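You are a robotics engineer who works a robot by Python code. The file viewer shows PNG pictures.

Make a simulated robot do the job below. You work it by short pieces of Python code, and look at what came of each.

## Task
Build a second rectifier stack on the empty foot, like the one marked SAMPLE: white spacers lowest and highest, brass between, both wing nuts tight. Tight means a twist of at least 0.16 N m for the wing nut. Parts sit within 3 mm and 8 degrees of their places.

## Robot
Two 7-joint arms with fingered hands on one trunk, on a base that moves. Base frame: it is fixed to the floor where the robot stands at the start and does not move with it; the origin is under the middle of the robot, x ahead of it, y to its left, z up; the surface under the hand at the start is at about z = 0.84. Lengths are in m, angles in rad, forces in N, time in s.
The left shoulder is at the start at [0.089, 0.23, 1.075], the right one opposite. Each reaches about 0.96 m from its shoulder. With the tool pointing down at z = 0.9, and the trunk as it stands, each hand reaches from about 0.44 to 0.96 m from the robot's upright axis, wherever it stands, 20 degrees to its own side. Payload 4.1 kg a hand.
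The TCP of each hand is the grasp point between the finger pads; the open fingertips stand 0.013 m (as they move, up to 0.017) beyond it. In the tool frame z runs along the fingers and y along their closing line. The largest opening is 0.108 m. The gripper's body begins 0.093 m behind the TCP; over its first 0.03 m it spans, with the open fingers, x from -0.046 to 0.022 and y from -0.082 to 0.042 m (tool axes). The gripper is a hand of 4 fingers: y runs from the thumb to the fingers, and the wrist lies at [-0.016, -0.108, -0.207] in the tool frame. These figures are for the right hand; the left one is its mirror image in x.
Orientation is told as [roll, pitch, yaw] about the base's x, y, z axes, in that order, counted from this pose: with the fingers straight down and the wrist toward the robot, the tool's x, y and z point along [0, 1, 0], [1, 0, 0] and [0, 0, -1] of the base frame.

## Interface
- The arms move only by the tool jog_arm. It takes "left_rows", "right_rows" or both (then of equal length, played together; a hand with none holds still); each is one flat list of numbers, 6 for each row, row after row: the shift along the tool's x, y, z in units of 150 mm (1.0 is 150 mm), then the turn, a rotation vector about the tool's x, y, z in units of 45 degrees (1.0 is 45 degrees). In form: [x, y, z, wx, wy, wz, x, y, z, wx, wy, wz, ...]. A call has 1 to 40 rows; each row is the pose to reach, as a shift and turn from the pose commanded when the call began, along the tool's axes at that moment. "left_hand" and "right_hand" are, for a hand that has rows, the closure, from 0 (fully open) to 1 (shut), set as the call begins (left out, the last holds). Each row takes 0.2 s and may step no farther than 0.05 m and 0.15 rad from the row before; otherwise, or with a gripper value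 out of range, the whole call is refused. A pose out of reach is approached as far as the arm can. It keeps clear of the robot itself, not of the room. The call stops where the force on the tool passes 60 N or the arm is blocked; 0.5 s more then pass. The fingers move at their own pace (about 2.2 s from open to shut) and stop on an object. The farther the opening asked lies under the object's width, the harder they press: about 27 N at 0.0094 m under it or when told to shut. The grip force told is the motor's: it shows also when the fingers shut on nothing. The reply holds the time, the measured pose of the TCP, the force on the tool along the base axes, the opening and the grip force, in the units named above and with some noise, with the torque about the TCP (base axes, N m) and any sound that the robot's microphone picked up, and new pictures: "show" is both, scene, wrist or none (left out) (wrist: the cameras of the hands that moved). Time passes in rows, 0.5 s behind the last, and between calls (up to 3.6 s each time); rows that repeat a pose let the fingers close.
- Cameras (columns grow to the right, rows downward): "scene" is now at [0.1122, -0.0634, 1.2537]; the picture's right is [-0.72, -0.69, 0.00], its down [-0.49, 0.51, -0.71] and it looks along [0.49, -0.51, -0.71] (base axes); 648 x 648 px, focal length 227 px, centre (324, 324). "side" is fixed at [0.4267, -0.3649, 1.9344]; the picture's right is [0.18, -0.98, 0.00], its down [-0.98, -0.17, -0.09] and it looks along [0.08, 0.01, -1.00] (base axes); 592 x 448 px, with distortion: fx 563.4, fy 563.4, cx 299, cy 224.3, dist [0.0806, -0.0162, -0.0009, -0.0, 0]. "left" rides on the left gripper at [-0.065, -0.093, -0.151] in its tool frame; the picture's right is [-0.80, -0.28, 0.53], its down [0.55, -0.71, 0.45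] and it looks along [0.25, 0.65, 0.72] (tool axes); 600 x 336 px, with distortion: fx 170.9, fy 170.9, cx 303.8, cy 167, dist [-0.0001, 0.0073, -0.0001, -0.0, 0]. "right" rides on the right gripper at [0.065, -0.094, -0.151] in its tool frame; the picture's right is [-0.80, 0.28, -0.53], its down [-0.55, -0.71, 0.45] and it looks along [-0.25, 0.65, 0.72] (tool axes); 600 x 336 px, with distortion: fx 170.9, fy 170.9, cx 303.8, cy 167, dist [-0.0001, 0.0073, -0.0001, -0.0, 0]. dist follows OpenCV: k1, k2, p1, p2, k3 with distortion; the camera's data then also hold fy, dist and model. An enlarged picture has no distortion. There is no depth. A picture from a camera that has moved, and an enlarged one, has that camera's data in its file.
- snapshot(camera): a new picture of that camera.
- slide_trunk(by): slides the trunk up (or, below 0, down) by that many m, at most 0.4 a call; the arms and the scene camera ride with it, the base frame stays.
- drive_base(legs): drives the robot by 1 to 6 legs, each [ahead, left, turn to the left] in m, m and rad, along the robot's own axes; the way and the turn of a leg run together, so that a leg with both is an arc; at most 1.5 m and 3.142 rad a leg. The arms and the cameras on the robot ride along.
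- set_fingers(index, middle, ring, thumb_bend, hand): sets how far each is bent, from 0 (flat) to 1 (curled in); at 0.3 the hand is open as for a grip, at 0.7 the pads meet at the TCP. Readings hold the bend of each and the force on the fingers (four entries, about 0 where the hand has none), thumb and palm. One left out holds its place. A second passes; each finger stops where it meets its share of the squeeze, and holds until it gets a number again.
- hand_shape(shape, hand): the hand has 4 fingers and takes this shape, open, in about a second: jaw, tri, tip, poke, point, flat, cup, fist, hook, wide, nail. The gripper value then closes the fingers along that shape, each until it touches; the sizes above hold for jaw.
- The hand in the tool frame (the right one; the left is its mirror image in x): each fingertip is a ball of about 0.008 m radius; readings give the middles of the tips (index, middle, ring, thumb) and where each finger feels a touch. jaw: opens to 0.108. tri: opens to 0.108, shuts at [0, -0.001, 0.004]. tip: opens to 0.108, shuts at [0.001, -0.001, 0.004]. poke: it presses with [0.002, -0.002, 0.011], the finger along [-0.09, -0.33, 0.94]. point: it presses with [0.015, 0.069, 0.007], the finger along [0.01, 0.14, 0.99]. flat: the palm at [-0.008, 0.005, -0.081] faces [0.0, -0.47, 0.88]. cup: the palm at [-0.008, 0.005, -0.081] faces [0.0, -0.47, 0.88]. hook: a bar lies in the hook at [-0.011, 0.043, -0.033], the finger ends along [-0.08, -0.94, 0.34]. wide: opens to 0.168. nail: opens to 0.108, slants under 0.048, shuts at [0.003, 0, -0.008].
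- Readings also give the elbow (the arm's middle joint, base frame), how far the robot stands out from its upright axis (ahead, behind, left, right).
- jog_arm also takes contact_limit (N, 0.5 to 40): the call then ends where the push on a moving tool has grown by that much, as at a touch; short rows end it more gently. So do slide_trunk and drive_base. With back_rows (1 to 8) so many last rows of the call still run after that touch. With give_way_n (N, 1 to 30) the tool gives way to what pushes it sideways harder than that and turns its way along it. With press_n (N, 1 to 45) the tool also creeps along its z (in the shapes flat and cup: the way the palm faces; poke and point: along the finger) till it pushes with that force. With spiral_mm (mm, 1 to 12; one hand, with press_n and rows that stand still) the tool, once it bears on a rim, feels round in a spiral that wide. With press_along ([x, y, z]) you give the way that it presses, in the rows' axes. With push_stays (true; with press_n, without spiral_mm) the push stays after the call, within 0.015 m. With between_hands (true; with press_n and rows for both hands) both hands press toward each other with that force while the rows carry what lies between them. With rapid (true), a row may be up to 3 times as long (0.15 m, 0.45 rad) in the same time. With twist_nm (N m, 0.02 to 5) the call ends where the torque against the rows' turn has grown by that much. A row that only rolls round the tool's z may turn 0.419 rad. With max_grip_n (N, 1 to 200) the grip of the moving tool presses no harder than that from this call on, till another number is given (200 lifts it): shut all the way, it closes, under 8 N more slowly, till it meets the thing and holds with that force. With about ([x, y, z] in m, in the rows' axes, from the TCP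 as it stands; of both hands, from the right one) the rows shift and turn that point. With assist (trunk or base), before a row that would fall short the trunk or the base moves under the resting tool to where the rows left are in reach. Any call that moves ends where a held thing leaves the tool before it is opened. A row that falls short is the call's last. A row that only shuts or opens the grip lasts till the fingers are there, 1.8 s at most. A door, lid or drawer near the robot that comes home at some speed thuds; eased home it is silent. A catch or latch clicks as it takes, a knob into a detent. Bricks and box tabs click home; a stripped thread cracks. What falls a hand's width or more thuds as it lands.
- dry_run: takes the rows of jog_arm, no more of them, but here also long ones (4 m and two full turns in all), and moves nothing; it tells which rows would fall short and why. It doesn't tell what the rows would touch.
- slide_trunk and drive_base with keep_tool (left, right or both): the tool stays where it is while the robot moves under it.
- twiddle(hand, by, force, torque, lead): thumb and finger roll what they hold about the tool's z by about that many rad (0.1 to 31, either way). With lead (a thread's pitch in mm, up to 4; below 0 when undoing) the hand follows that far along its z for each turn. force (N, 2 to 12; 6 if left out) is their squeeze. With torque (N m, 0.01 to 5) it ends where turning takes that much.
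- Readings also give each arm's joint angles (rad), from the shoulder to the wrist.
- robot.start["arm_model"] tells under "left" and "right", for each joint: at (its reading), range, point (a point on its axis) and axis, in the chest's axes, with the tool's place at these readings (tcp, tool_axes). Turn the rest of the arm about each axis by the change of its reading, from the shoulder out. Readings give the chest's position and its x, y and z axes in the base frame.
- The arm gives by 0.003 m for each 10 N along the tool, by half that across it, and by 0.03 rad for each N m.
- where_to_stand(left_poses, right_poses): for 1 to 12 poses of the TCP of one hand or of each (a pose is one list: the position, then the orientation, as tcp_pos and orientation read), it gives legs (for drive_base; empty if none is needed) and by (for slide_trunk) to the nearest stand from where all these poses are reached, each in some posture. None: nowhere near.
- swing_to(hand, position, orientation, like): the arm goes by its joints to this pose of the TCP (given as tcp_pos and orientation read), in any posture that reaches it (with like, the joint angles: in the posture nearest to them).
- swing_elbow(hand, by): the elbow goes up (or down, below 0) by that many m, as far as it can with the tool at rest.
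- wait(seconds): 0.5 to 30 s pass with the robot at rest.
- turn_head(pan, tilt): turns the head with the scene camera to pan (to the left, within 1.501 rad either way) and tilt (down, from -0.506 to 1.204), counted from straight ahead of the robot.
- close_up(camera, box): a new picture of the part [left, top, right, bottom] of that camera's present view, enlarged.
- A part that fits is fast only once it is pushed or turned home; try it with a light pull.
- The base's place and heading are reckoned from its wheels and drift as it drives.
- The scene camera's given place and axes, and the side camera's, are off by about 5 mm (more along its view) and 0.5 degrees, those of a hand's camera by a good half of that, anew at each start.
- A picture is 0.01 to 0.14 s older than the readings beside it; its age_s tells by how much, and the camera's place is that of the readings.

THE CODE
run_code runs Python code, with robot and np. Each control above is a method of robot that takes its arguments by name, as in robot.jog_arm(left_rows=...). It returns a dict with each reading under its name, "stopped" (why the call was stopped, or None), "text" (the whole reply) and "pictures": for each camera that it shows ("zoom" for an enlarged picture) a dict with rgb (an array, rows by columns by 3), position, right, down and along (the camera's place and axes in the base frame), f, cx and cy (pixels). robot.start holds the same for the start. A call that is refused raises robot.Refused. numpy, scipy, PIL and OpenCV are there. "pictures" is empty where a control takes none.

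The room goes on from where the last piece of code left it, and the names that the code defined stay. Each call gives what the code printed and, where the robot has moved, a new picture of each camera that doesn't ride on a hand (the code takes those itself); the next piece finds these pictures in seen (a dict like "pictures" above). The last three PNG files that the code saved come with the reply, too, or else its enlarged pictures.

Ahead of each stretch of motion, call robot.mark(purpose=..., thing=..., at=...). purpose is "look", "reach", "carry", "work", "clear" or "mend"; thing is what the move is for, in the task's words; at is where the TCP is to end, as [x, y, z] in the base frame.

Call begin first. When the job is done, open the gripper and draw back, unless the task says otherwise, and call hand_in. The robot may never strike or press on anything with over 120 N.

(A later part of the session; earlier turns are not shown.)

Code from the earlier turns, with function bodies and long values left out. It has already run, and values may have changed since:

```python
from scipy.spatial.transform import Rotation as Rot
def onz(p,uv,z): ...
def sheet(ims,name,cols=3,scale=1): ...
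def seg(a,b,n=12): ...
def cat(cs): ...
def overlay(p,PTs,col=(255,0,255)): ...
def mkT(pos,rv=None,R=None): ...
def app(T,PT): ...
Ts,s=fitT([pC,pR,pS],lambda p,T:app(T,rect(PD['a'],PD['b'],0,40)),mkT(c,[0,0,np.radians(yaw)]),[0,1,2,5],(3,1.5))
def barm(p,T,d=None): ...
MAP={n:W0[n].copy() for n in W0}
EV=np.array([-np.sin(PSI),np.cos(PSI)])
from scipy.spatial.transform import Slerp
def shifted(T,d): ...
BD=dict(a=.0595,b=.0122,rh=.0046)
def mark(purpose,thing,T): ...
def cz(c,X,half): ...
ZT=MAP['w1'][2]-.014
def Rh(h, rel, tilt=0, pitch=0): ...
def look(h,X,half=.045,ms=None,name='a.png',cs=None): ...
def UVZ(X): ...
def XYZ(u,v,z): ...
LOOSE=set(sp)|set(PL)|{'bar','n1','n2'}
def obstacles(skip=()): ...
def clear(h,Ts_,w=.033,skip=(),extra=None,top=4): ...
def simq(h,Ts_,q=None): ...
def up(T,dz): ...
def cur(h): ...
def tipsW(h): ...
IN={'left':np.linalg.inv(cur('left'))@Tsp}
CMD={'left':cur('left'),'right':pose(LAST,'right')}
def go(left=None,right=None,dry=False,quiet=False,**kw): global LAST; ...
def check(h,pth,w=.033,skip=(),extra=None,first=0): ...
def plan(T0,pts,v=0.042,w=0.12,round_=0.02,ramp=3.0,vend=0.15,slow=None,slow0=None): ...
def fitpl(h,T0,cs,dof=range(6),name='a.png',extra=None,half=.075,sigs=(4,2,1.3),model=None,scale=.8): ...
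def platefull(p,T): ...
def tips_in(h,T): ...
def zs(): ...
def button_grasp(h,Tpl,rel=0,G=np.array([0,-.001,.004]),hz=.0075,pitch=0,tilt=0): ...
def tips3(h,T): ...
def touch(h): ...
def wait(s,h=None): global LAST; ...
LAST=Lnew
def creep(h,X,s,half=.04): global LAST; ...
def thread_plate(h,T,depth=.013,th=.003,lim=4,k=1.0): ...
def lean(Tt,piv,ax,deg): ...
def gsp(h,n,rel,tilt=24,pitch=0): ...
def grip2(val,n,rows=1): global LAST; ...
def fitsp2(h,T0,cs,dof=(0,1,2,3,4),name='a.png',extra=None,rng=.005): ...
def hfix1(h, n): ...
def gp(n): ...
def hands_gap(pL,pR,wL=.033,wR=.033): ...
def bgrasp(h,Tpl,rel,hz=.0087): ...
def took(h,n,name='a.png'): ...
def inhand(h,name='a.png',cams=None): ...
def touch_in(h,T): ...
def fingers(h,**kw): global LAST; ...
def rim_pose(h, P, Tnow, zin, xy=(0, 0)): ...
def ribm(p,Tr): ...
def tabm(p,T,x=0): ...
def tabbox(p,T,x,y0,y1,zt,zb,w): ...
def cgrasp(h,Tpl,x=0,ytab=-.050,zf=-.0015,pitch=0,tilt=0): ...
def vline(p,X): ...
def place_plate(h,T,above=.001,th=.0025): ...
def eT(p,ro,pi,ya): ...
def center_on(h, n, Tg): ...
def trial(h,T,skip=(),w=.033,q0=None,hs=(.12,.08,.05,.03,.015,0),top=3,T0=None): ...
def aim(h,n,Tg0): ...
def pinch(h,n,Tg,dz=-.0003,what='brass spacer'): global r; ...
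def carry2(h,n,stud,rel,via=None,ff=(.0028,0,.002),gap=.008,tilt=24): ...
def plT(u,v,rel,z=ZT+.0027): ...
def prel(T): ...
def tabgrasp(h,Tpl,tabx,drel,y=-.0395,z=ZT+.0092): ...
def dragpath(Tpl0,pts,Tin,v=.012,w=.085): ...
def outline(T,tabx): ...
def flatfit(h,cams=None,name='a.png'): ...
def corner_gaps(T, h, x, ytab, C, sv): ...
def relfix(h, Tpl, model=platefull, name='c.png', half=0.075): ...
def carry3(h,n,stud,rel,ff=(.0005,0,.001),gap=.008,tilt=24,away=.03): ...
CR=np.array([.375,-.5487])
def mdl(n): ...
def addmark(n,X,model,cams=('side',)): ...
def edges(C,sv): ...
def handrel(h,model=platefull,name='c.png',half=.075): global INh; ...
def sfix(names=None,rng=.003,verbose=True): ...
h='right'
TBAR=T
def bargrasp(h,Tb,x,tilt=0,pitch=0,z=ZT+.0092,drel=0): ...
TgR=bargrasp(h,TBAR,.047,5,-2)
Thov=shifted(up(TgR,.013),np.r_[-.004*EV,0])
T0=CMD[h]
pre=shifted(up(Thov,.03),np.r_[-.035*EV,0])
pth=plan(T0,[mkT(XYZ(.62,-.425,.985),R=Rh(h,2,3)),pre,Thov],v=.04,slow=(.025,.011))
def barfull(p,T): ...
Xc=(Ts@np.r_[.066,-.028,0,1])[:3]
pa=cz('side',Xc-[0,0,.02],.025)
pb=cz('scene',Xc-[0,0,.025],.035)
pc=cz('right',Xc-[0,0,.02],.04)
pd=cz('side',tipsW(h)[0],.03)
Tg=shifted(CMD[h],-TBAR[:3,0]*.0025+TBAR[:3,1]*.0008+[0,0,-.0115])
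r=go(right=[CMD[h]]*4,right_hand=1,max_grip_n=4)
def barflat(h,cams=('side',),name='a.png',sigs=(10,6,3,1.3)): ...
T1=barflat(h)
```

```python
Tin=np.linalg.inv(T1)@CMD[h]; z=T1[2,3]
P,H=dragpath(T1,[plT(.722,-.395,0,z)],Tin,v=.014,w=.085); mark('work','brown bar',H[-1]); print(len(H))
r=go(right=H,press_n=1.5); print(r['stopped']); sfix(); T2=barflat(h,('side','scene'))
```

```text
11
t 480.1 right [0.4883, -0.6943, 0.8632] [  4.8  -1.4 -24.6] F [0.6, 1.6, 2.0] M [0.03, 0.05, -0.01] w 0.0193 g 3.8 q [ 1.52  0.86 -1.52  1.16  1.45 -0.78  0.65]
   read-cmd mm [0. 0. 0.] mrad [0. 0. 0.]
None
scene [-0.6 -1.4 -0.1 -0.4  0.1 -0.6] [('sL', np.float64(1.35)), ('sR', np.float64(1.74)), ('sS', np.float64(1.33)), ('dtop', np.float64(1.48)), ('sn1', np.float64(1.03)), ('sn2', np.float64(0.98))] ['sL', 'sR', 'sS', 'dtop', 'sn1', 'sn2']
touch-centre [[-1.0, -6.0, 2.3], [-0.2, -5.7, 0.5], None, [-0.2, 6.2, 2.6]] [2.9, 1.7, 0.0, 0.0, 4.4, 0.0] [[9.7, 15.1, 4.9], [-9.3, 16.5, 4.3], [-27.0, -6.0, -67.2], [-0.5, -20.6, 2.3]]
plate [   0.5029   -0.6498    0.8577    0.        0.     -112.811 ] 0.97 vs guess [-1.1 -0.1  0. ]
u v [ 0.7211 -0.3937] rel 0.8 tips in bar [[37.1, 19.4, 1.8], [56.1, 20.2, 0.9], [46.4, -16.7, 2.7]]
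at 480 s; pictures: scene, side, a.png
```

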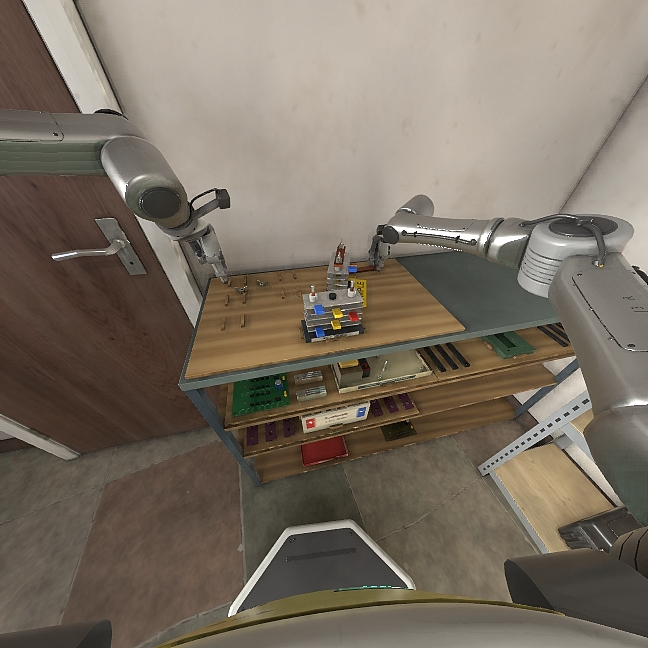

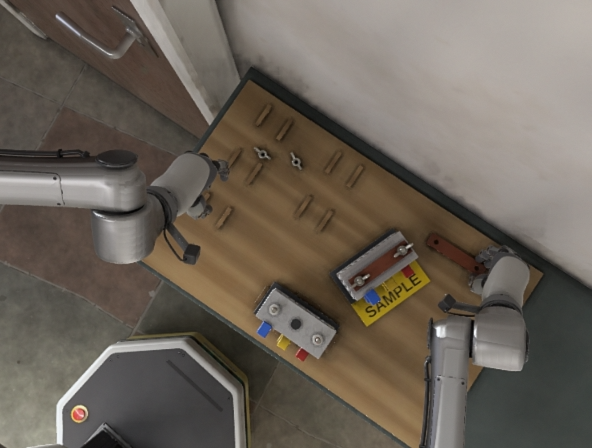

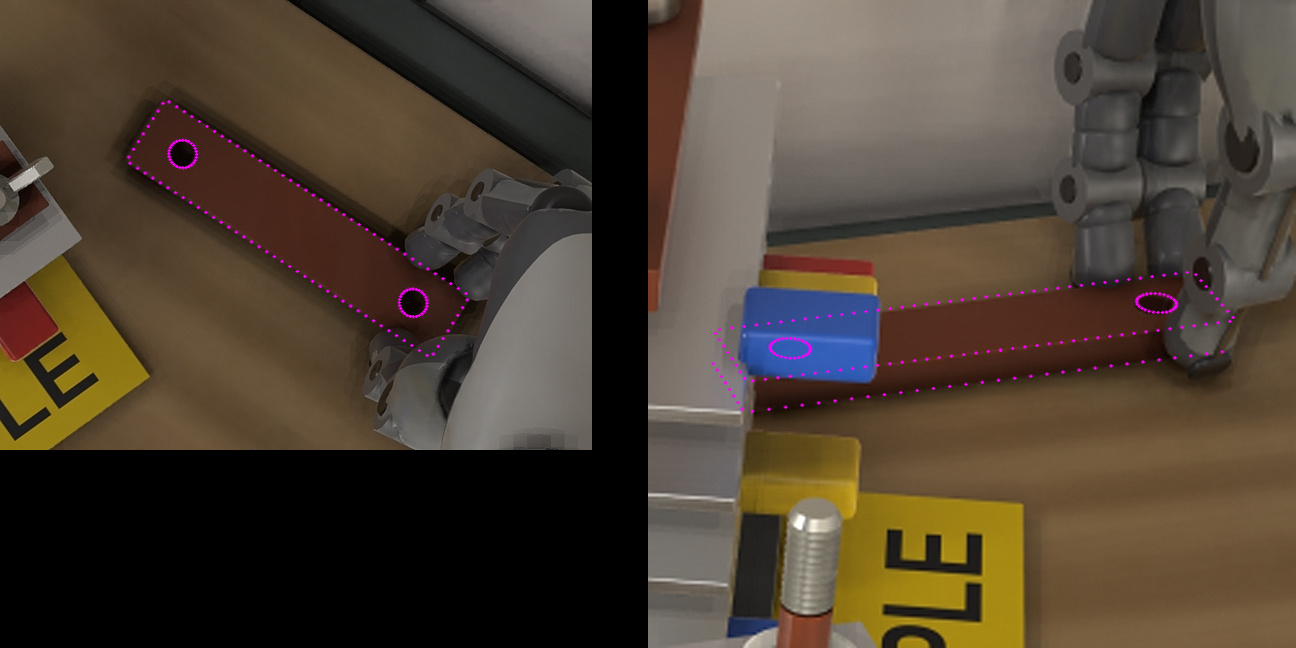

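```python
T0=CMD[h]; Tw=bargrasp(h,T2,.007,0,0,z=ZT+.0095); D=Tw@np.linalg.inv(cur(h)); Tg=mkT(Tw[:3,3],R=Tw[:3,:3]); Tg[2,3]=T0[2,3]-.0005
print(np.round((Tg-T0)[:3,3]*1e3,1),clear(h,[Tg],.038,['table']))
pth=[T0,up(T0,.0015)]+plan(up(T0,.0015),[up(Tg,.004)],v=.014,w=.05); mark('reach','brown bar',Tg)
r=go(right=pth,right_hand=.66)
r=go(right=[up(Tg,.002),up(Tg,.0008),Tg,up(Tg,-.001)],contact_limit=2.0); print(r['stopped']); touch(h); print(np.round(tips3(h,T2)*1e3,1).tolist())
r=go(right=[CMD[h]]*4,right_hand=1,max_grip_n=4); IN[h]=np.linalg.inv(cur(h))@T2; T3=barflat(h,('side','scene'))
```

```text
[12.2 37.7 -0.5] [('sample', (35.7, 0)), ('wall', (36.5, 0)), ('stack', (150.3, 0)), ('sR', (163.2, 0))]
t 483.1 right [0.4996, -0.6585, 0.8652] [  0.1  -0.3 -23.1] F [-0.3, 1.1, 0.1] M [0.04, 0.03, 0.0] w 0.0377 g 0.1 q [ 1.55  0.82 -1.56  1.22  1.35 -0.84  0.74]
   read-cmd mm [-0.9 -1.9 -1.5] mrad [-1. -6. -6.]
t 484.4 right [0.5, -0.6588, 0.8637] [  0.1  -0.3 -23. ] F [0.2, -0.3, 0.4] M [0.01, -0.02, -0.02] w 0.0378 g 0.0 q [ 1.55  0.82 -1.56  1.21  1.35 -0.84  0.74]
  STOPPED stopped in row 4 (right hand): the force on the tool changed by as much as was asked; the commanded pose now lies on the row's line, as far along as the tool got
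   read-cmd mm [-0.5 -2.2  0. ] mrad [-1. -6. -4.]
stopped in row 4 (right hand): the force on the tool changed by as much as was asked; the commanded pose now lies on the row's line, as far along as the tool got
touch-centre [None, None, None, None] [0.1, 0.1, 0.0, 0.1, 0.3, 0.0] [[9.0, 26.4, 3.9], [-8.9, 26.9, 3.7], [-26.5, -7.6, -59.8], [-2.1, -27.7, 2.9]]
[[0.5, 27.3, 2.3], [18.4, 27.8, 2.5], [11.4, -26.8, 2.9]]
t 486.3 right [0.4997, -0.6588, 0.8641] [  0.1  -0.3 -23.1] F [-0.2, 0.7, 2.8] M [-0.02, 0.01, 0.01] w 0.0191 g 4.2 q [ 1.55  0.82 -1.56  1.21  1.35 -0.84  0.74]
   read-cmd mm [-0.8 -2.2  0.4] mrad [-1. -6. -6.]
touch-centre [[-0.5, -6.1, 3.9], [0.1, -6.7, 1.5], None, [-0.1, 6.2, 3.6]] [0.9, 2.2, 0.0, 0.0, 4.2, 0.1] [[9.7, 16.1, 2.9], [-9.1, 16.5, 4.8], [-26.6, -7.4, -65.5], [-0.7, -20.1, 2.4]]
plate [   0.5011   -0.6488    0.8577    0.        0.     -113.4126] 0.8 vs guess [-1.8  1.   0. ]
u v [ 0.7191 -0.3935] rel 0.2 tips in bar [[-0.0, 18.8, 3.6], [18.7, 19.3, 1.7], [10.5, -17.4, 3.9]]
at 486 s; pictures: scene, side, a.png
```

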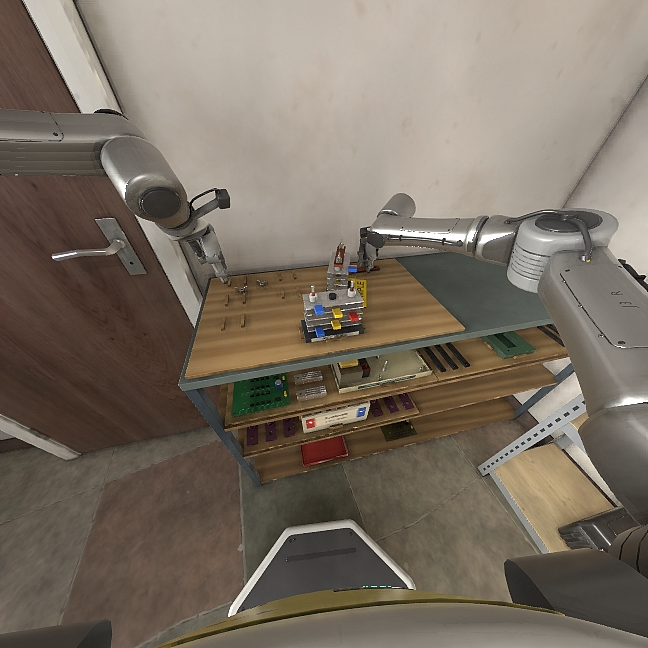

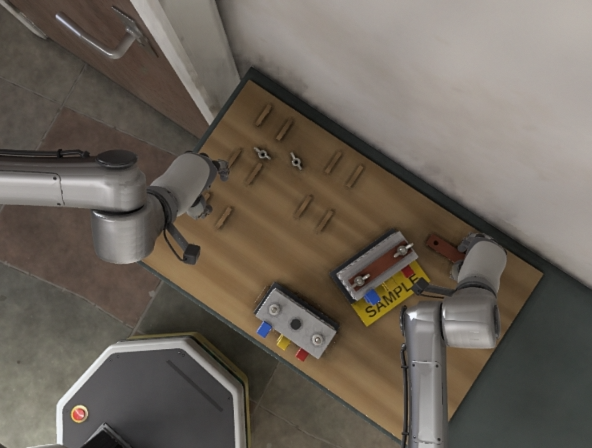

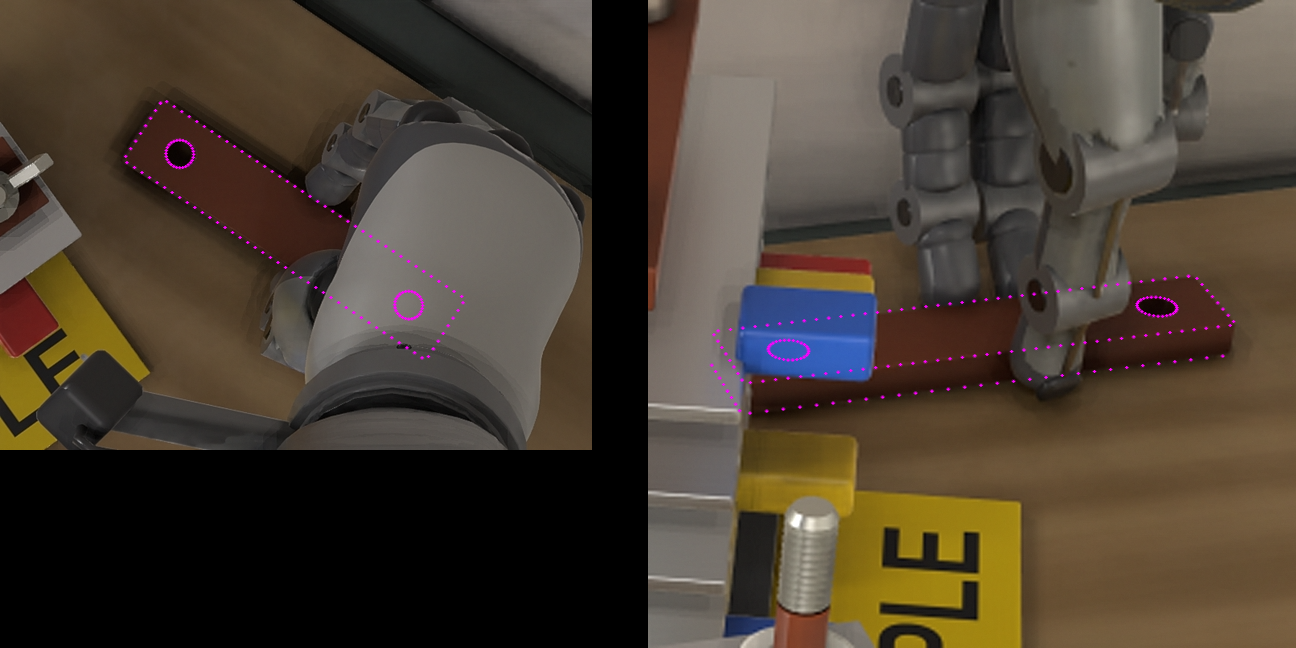

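```python
Tc_=lean(CMD[h],tipsW(h)[3],CMD[h][:3,0],2.0); assert (Tc_@np.r_[0,.017,.004,1])[2]<(CMD[h]@np.r_[0,.017,.004,1])[2]
Tin=np.linalg.inv(T3)@Tc_; z=T3[2,3]
P,H=dragpath(T3,[plT(.69,-.455,-5,z),plT(.55,-.49,-35,z),plT(.425,-.515,-60,z)],Tin,v=.016,w=.07)
card=np.array([UVZ(onz(pc_,uv,ZT))[0,:2] for pc_ in [cz('side',XYZ(.65,-.36,.86),.10)] for uv in((338,244),(66,441))]); print(card)
ends=np.array([UVZ((p@np.r_[-.06,s*.0122,0,1])[:3])[0,:2] for p in P for s in(1,-1)]); print(np.round(ends[::6],3).tolist()); print(len(H),simq(h,H)[1],clear(h,H,.025,['table']))
mark('work','brown bar',H[-1]); r=go(right=H,press_n=2.0); print(r['stopped']); sfix(); T4=barflat(h,('scene',h,'side'))
```

```text
[[ 0.654  -0.3812]
 [ 0.5135 -0.3287]]
[[0.73, -0.337], [0.716, -0.373], [0.688, -0.404], [0.651, -0.421], [0.613, -0.439], [0.574, -0.457], [0.532, -0.474], [0.492, -0.492]]
24 q [ 1.53  1.45 -1.65  2.28  1.07 -1.52  2.12] margin 0.23(j4) err 0.0000 dq 0.11 elb [ 0.1  -0.66  1.15] [('sample', (38.7, 0)), ('wall', (41.5, 0)), ('sR', (120.0, 17)), ('stack', (122.3, 15))]
t 491.6 right [0.1746, -0.6448, 0.8627] [  0.2   2.1 -83.3] F [1.7, 0.1, 2.5] M [0.03, 0.01, 0.03] w 0.02 g 3.7 q [ 1.44  1.44 -1.52  2.27  1.06 -1.57  2.11]
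   read-cmd mm [0. 0. 0.] mrad [0. 0. 0.]
None
scene [ 0.3  0.2 -1.   0.2  0.   0.4] [('sL', np.float64(1.4)), ('sR', np.float64(1.7)), ('sS', np.float64(1.37)), ('dtop', np.float64(1.5)), ('sn1', np.float64(1.02)), ('sn2', np.float64(0.96))] ['sL', 'sR', 'sS', 'dtop', 'sn1', 'sn2']
touch-centre [[-1.3, -6.1, 1.9], [0.0, -6.0, 1.5], None, [0.0, 5.7, 3.4]] [1.0, 2.5, 0.0, 0.0, 4.3, 0.0] [[9.7, 16.1, 2.9], [-8.8, 15.7, 3.9], [-27.8, -5.0, -66.7], [-0.7, -20.1, 2.4]]
plate [   0.1845   -0.6415    0.8577    0.        0.     -173.6271] 0.88 vs guess [ 0.6 -0.8  0. ]
u v [ 0.4262 -0.5138] rel -60.0 tips in bar [[0.4, 18.1, 1.6], [18.9, 17.7, 0.5], [11.0, -18.0, 3.3]]
at 492 s; pictures: scene, side, a.png
```

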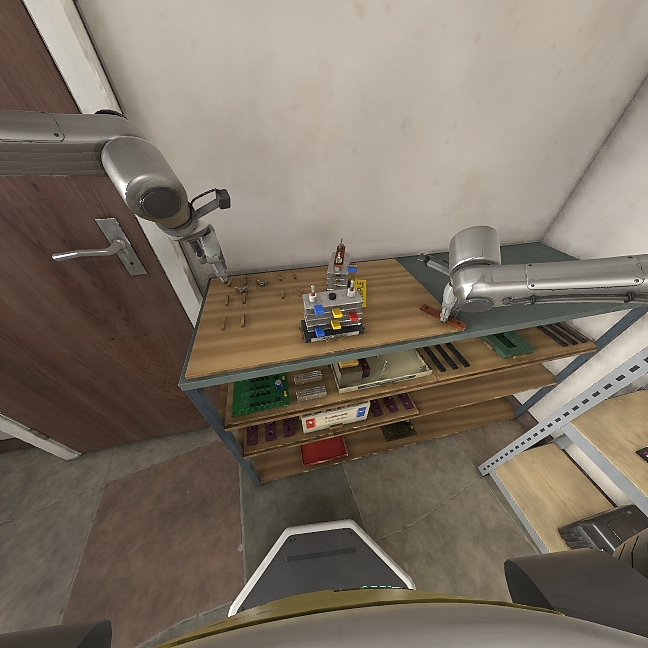

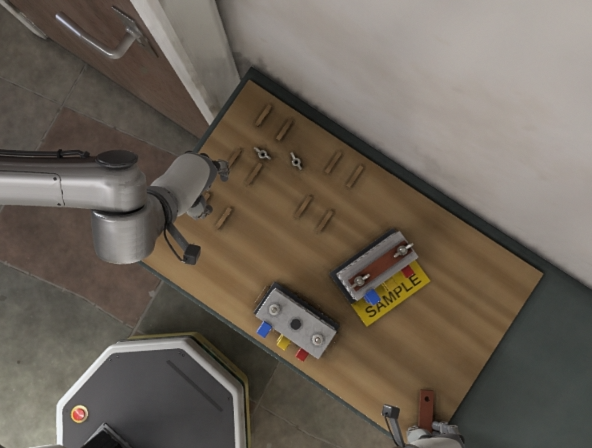

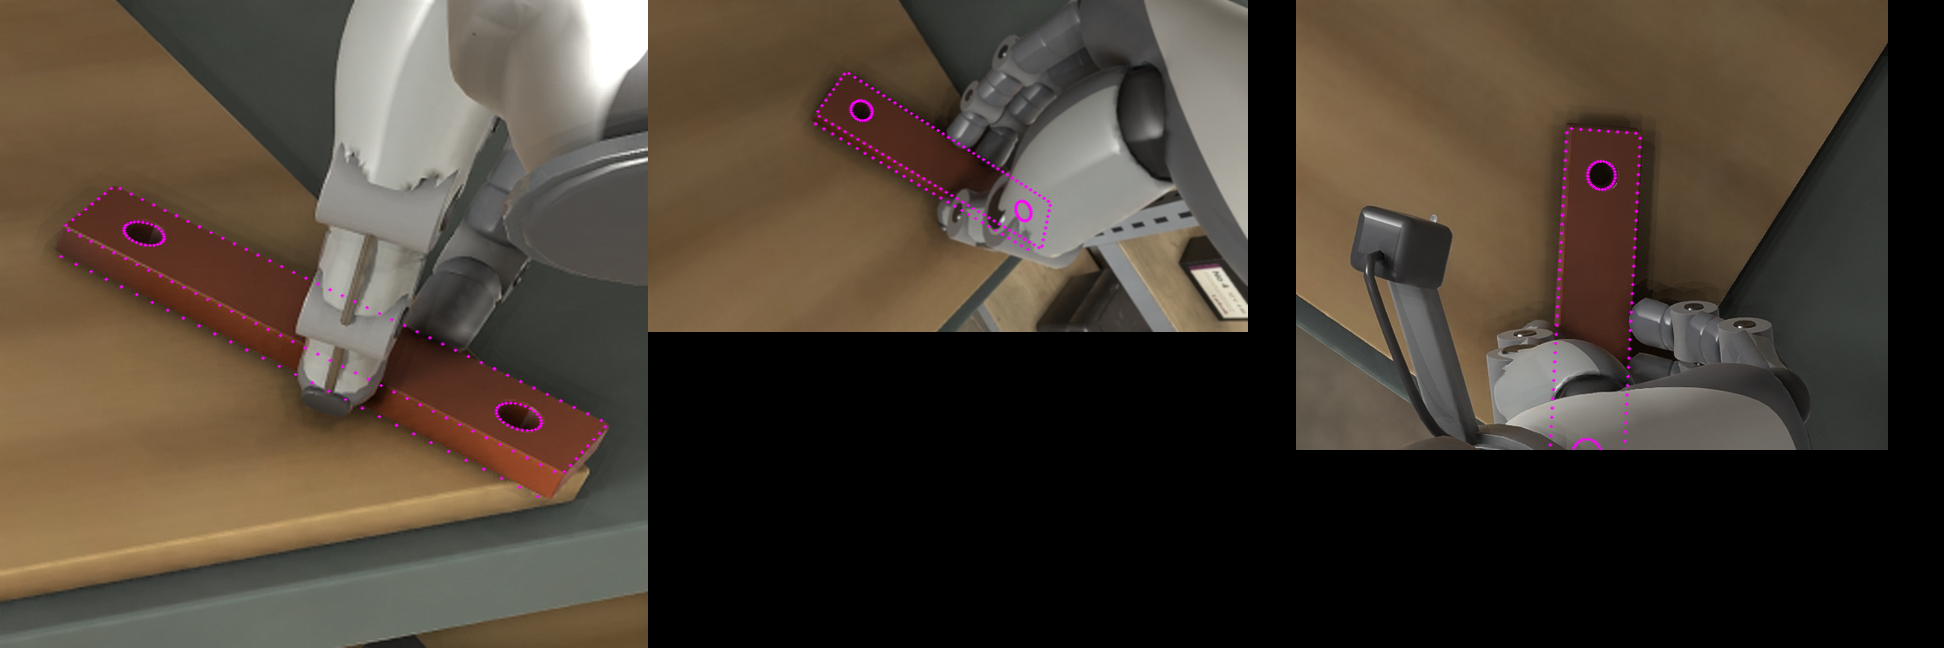

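```python
def bar_gaps(T,x):
    P=np.array([[x-.0093,.0187,0,1],[x+.0093,.0187,0,1],[x+.0012,-.0193,0,1]])@T.T; U=UVZ(P[:,:3])[:,:2]-CR
    d=[np.linalg.norm(np.minimum(u,0)) if min(u)<0 else -min(u) for u in U]
    return 'pads off board',np.round(np.array(d)*1e3,1),'middle inside',np.round((UVZ(T[:3,3])[0,:2]-CR)*1e3,1)
z=T4[2,3]; Te=plT(.3843,-.5398,-61.5,z); print(bar_gaps(Te,.008))
Tin=np.linalg.inv(T4)@CMD[h]; P,H=dragpath(T4,[Te],Tin,v=.010,w=.07); H=[up(x,.0006*min(1,(i+1)/3)) for i,x in enumerate(H)]
mark('work','brown bar',H[-1]); r=go(right=H); print(r['stopped']); sfix(verbose=False); T5=barflat(h,('scene',h,'side'),sigs=(5,3,1.3)); print(bar_gaps(T5,.008))
ps=[cz(c,XYZ(.39,-.535,ZT),.05) for c in('scene','side')]; sheet([overlay(p,[edges(CR,1),barfull(p,T5)]) for p in ps],'b.png',2)
```

```text
('pads off board', array([ 6.9, 15.8,  8. ]), 'middle inside', array([9.3, 8.9]))
t 493.8 right [0.1253, -0.6513, 0.8634] [  0.3   1.9 -84.7] F [1.2, -0.7, 2.0] M [-0.01, 0.01, 0.0] w 0.0212 g 3.7 q [ 1.4   1.57 -1.52  2.37  1.05 -1.55  2.11]
   read-cmd mm [-0.4  0.3  0.1] mrad [-2. -2.  2.]
None
touch-centre [[0.3, -5.3, 2.3], [-0.1, -5.3, 0.7], None, [-0.7, 6.7, 3.3]] [1.4, 2.7, 0.0, 0.0, 3.3, 0.0] [[9.7, 16.1, 2.9], [-8.8, 15.7, 3.9], [-27.8, -5.0, -66.7], [-0.7, -20.1, 2.4]]
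plate [   0.1348   -0.6486    0.8577    0.        0.     -177.9629] 0.74 vs guess [-0.5 -0.3  0. ]
u v [ 0.3835 -0.5402] rel -64.3 tips in bar [[-1.0, 17.8, 2.3], [17.5, 18.4, 1.2], [11.4, -17.7, 4.0]]
('pads off board', array([ 7.8, 15.8,  8.2]), 'middle inside', array([8.5, 8.5]))
at 494 s; pictures: scene, side, a.png, b.png
```

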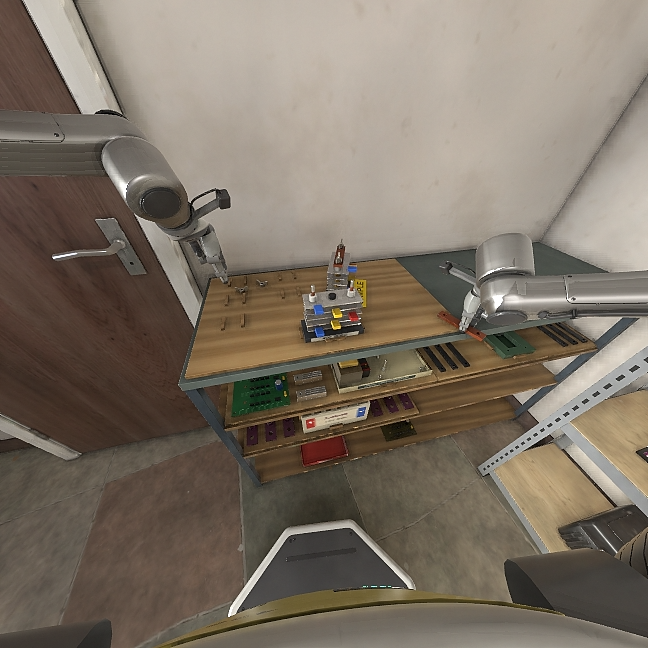

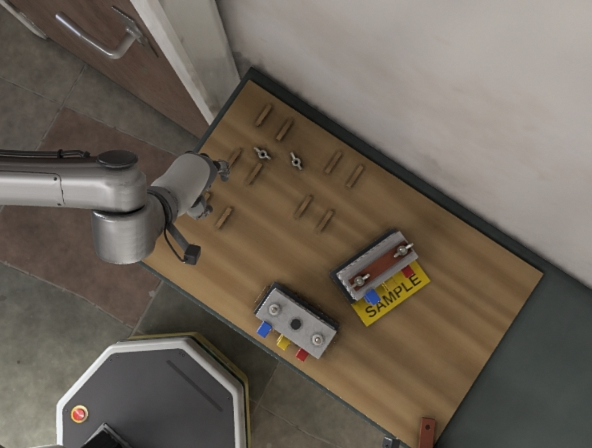

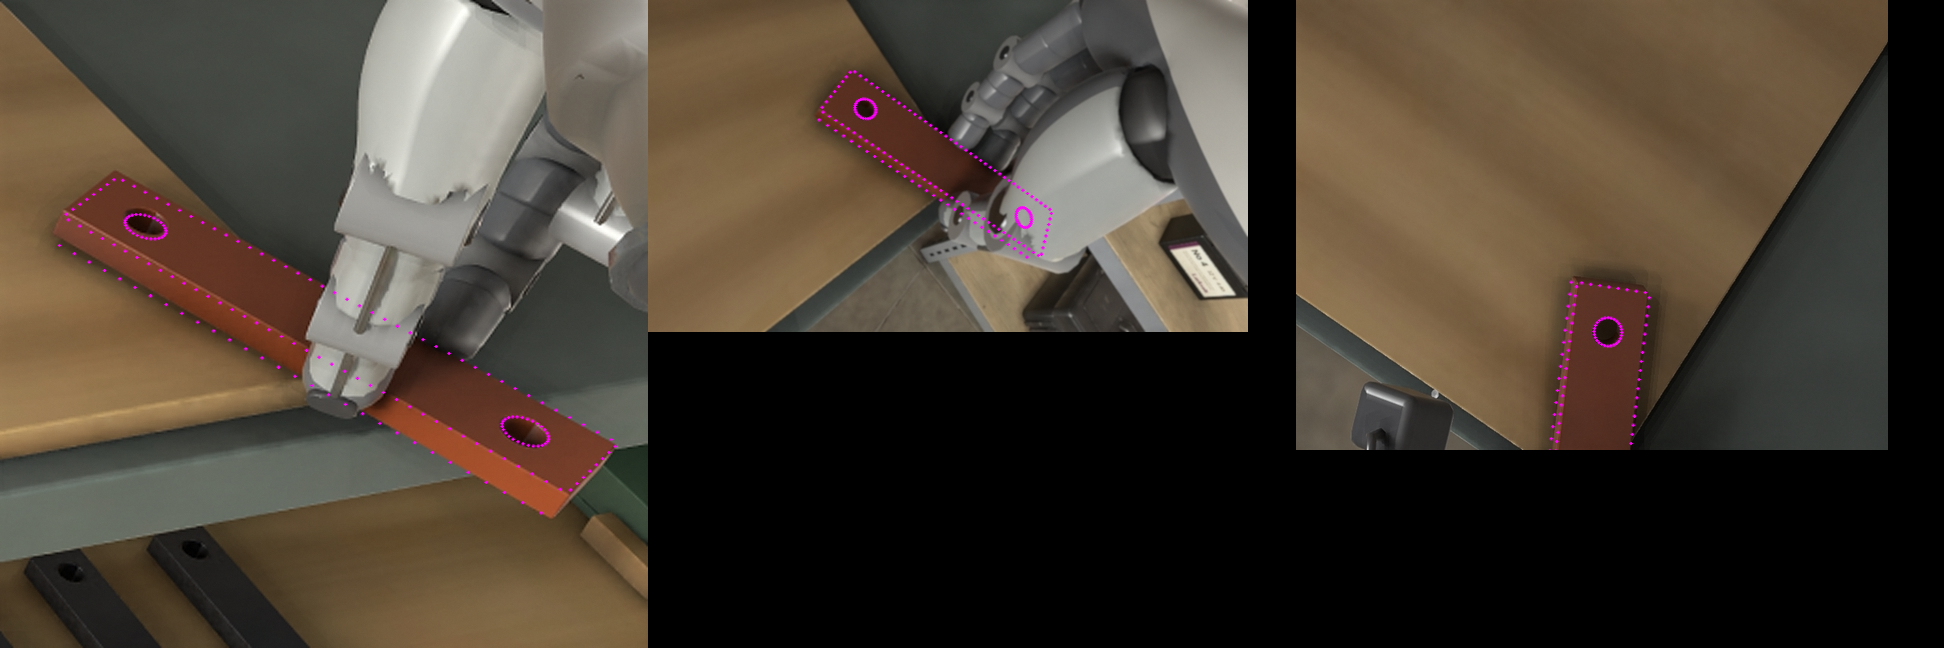

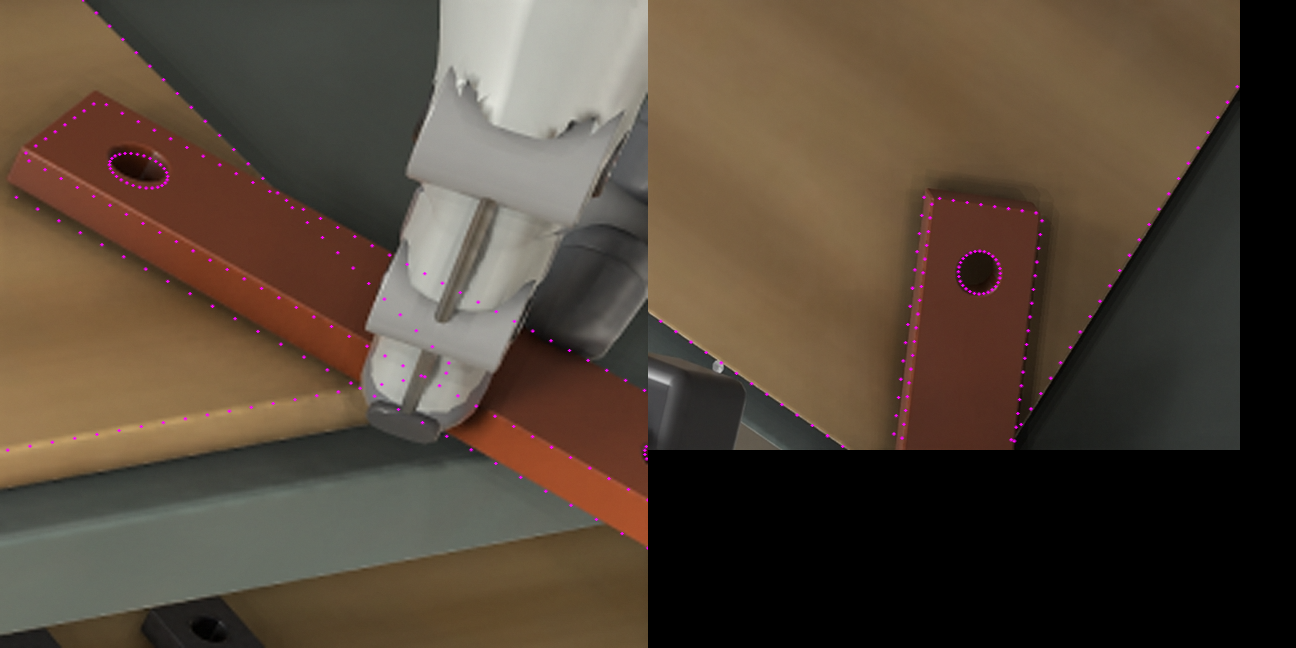

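```python
mark('reach','brown bar',up(CMD[h],-.006)); r=go(right=[CMD[h]]*3,right_hand=.68); touch(h)
sfix(verbose=False); T6=fitpl(h,T5,['scene','side'],model=barfull,scale=1,sigs=(5,3,1.3),dof=(0,1,5),name='b.png'); print(bar_gaps(T6,.008),prel(T6))
A6,A4=relfix(h,T6,barfull,half=.06); print('by readings',np.round(tips3(h,T6)*1e3,1).tolist())
```

```text
t 495.4 right [0.1255, -0.6532, 0.8641] [  0.2   1.9 -84.7] F [0.3, 0.3, -1.0] M [-0.01, -0.01, 0.0] w 0.0338 g 0.0 q [ 1.4   1.57 -1.52  2.37  1.05 -1.55  2.11]
   read-cmd mm [-0.2 -1.6  0.8] mrad [-2. -1.  2.]
touch-centre [None, None, None, None] [0.1, 0.1, 0.1, 0.0, 0.0, 0.0] [[9.7, 25.0, 5.2], [-8.1, 25.5, 3.4], [-26.7, -8.3, -60.0], [-1.8, -26.0, 2.9]]
plate [   0.1354   -0.6489    0.8577    0.        0.     -174.9443] 0.91 vs guess [ 0.6 -0.3  0. ]
('pads off board', array([ 7.2, 16.2,  8.2]), 'middle inside', array([9.1, 8.5])) -61.31338180874882
6dof [2.5 1.6 3.1] [16.9  13.01  5.87] 4dof [  0.4 -16.  -22.2] 0.92 0.79
  tips in plate 6 [[6.5, 27.5, -9.7], [23.4, 28.0, -3.9], [11.9, -20.5, 10.5]] 
  tips in plate 4 [[-0.1, 12.2, 22.6], [17.7, 12.2, 24.3], [9.7, -39.0, 26.6]]
by readings [[0.4, 28.2, 0.4], [18.2, 28.9, 2.1], [12.2, -22.6, 4.4]]
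at 495 s; pictures: scene, side, b.png, c.png
```

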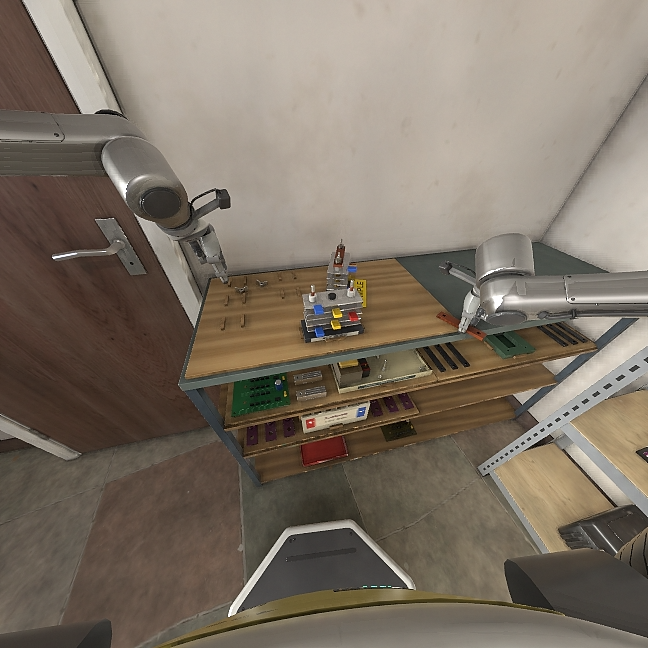

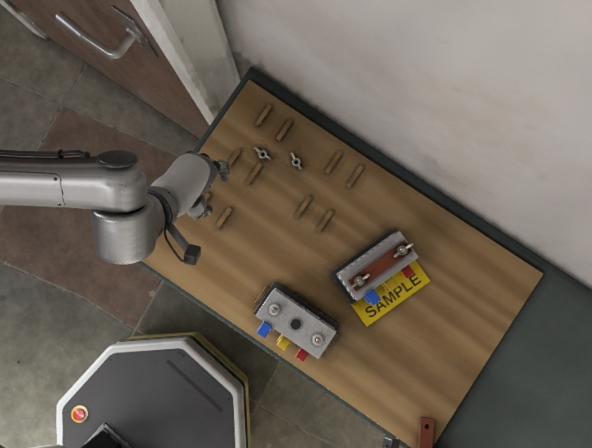

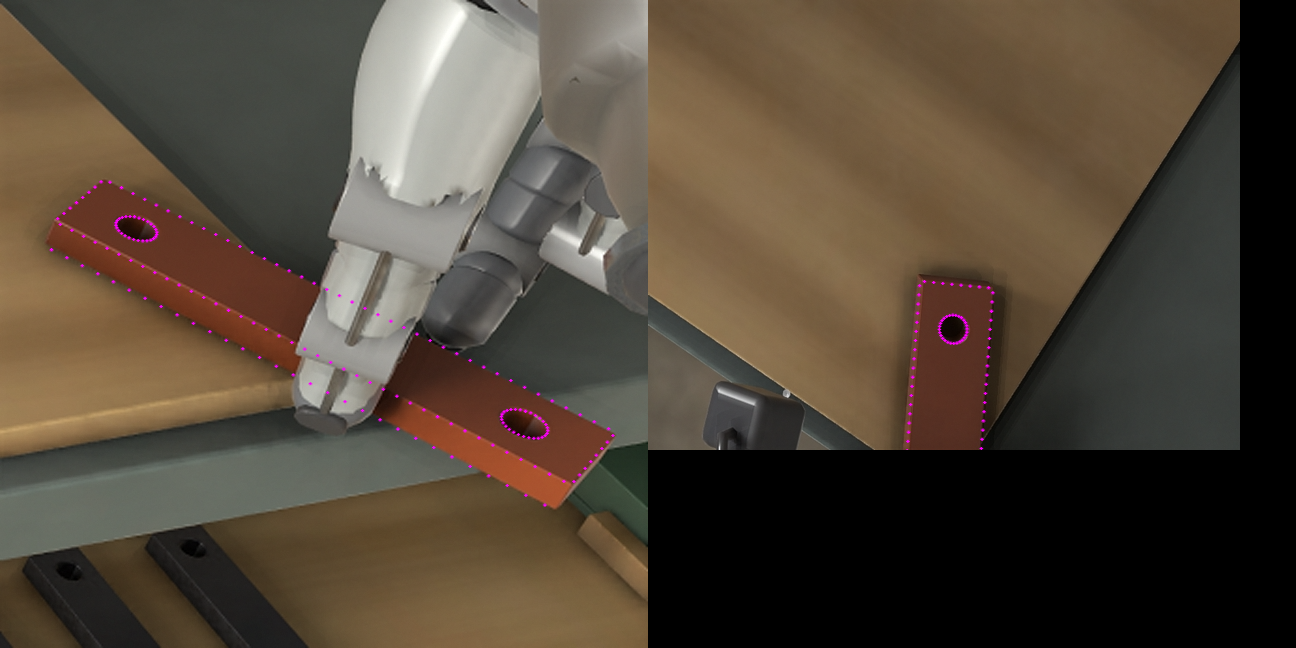

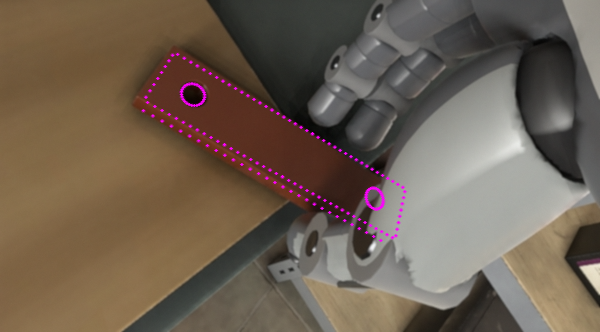

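```python
piv=tipsW(h)[:2].mean(0)-T6[:3,1]*.008; Tg=lean(CMD[h],piv,CMD[h][:3,0],-4.0)
Tg=shifted(Tg,-T6[:3,1]*.0026-T6[:3,0]*.001+[0,0,-.0038]); mid=mkT((CMD[h][:3,3]+Tg[:3,3])/2-T6[:3,1]*.001,R=Slerp([0,1],Rot.from_matrix([CMD[h][:3,:3],Tg[:3,:3]]))(.5).as_matrix())
r=go(right=[mid,Tg]); touch(h); t3=tips3(h,T6); print('by readings',np.round(t3*1e3,1).tolist(),r['right_force'])
```

```text
t 496.1 right [0.1252, -0.6485, 0.8587] [  0.1  -2.1 -84.9] F [0.3, -0.4, -0.1] M [0.04, 0.01, 0.02] w 0.0338 g 0.0 q [ 1.38  1.54 -1.54  2.4   0.96 -1.61  2.17]
   read-cmd mm [-1.3  0.2  0.5] mrad [-3.  2. -1.]
touch-centre [None, None, None, None] [0.1, 0.0, 0.0, 0.0, 0.0, 0.0] [[9.7, 25.0, 5.2], [-8.1, 25.5, 3.4], [-26.7, -8.3, -60.0], [-1.8, -26.0, 2.9]]
by readings [[0.4, 23.9, -3.2], [18.2, 24.4, -1.4], [12.0, -27.1, -2.8]] [0.3, -0.4, -0.1]
at 496 s; pictures: scene, side
```

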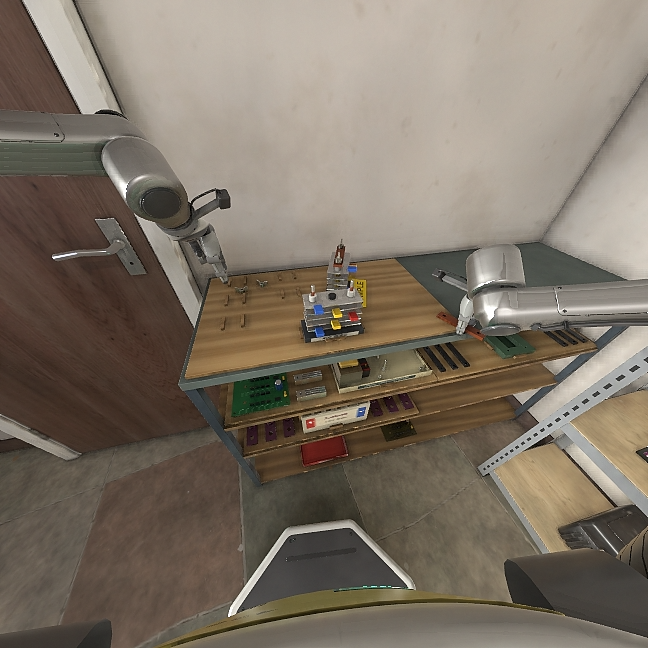

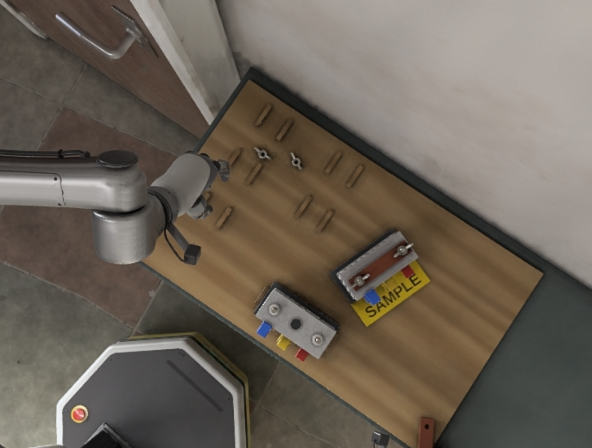

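```python
r=go(right=[shifted(CMD[h],T6[:3,1]*.0006)]*4,right_hand=1,max_grip_n=7.5); touch(h); print(r['right_force'])
sfix(verbose=False); T7=fitpl(h,T6,['scene','side'],model=barfull,scale=1,sigs=(3,1.3),name='b.png'); print(np.round(tips3(h,T7)*1e3,1).tolist()); IN[h]=np.linalg.inv(cur(h))@T7
if min(r['right_finger forces'][i] for i in(0,1,4))>1.2:
    T0=CMD[h]; pth=[up(T0,z) for z in(.001,.003,.005)]; mark('carry','brown bar',pth[-1]); r=go(right=pth); touch(h)
    T8=fitpl(h,cur(h)@IN[h],['scene','side',h],model=barfull,scale=1,sigs=(5,3,1.3)); print(np.round(tips3(h,T8)*1e3,1).tolist())
```

```text
t 498.6 right [0.1262, -0.6509, 0.8573] [  0.1  -2.1 -84.9] F [0.3, -0.7, 0.2] M [0.0, 0.01, -0.03] w 0.0182 g 7.6 q [ 1.38  1.54 -1.54  2.4   0.95 -1.61  2.17]
   read-cmd mm [-0.3 -1.6 -0.9] mrad [-3.  2. -1.]
touch-centre [[-0.2, -4.0, -0.4], [0.4, -5.9, 0.2], None, [-0.8, 5.5, -0.4]] [4.9, 3.2, 0.0, 0.0, 7.3, 0.1] [[10.9, 15.5, 5.5], [-8.6, 16.2, 4.2], [-26.9, -4.0, -71.0], [-1.4, -19.8, 3.4]]
[0.3, -0.7, 0.2]
plate [   0.1355   -0.6483    0.8574   -0.9755    0.4936 -173.3303] 0.9 vs guess [ 0.1  0.5 -0.3]
[[-0.9, 17.5, -4.7], [18.6, 17.6, -3.2], [10.4, -18.1, -4.5]]
t 499.7 right [0.1261, -0.6492, 0.864] [  0.1  -2.1 -84.9] F [-1.0, -0.3, 0.1] M [0.01, 0.05, 0.03] w 0.0184 g 7.8 q [ 1.38  1.55 -1.53  2.4   0.97 -1.61  2.16]
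   read-cmd mm [-0.4  0.1  0.8] mrad [-3.  2. -1.]
touch-centre [[-0.4, -5.6, 0.1], [-0.1, -6.7, 0.0], None, [0.1, 6.3, -0.2]] [4.4, 3.1, 0.0, 0.0, 7.4, 0.0] [[9.6, 15.8, 4.1], [-8.6, 16.2, 4.2], [-26.9, -4.0, -71.0], [-1.4, -19.8, 3.4]]
plate [   0.1361   -0.6476    0.8627   -2.3644    0.7838 -173.2755] 0.85 vs guess [ 0.7 -1.  -1.4]
[[1.0, 16.7, -1.5], [19.2, 16.6, -1.4], [11.0, -19.2, -3.5]]
at 500 s; pictures: scene, side, b.png, a.png
```

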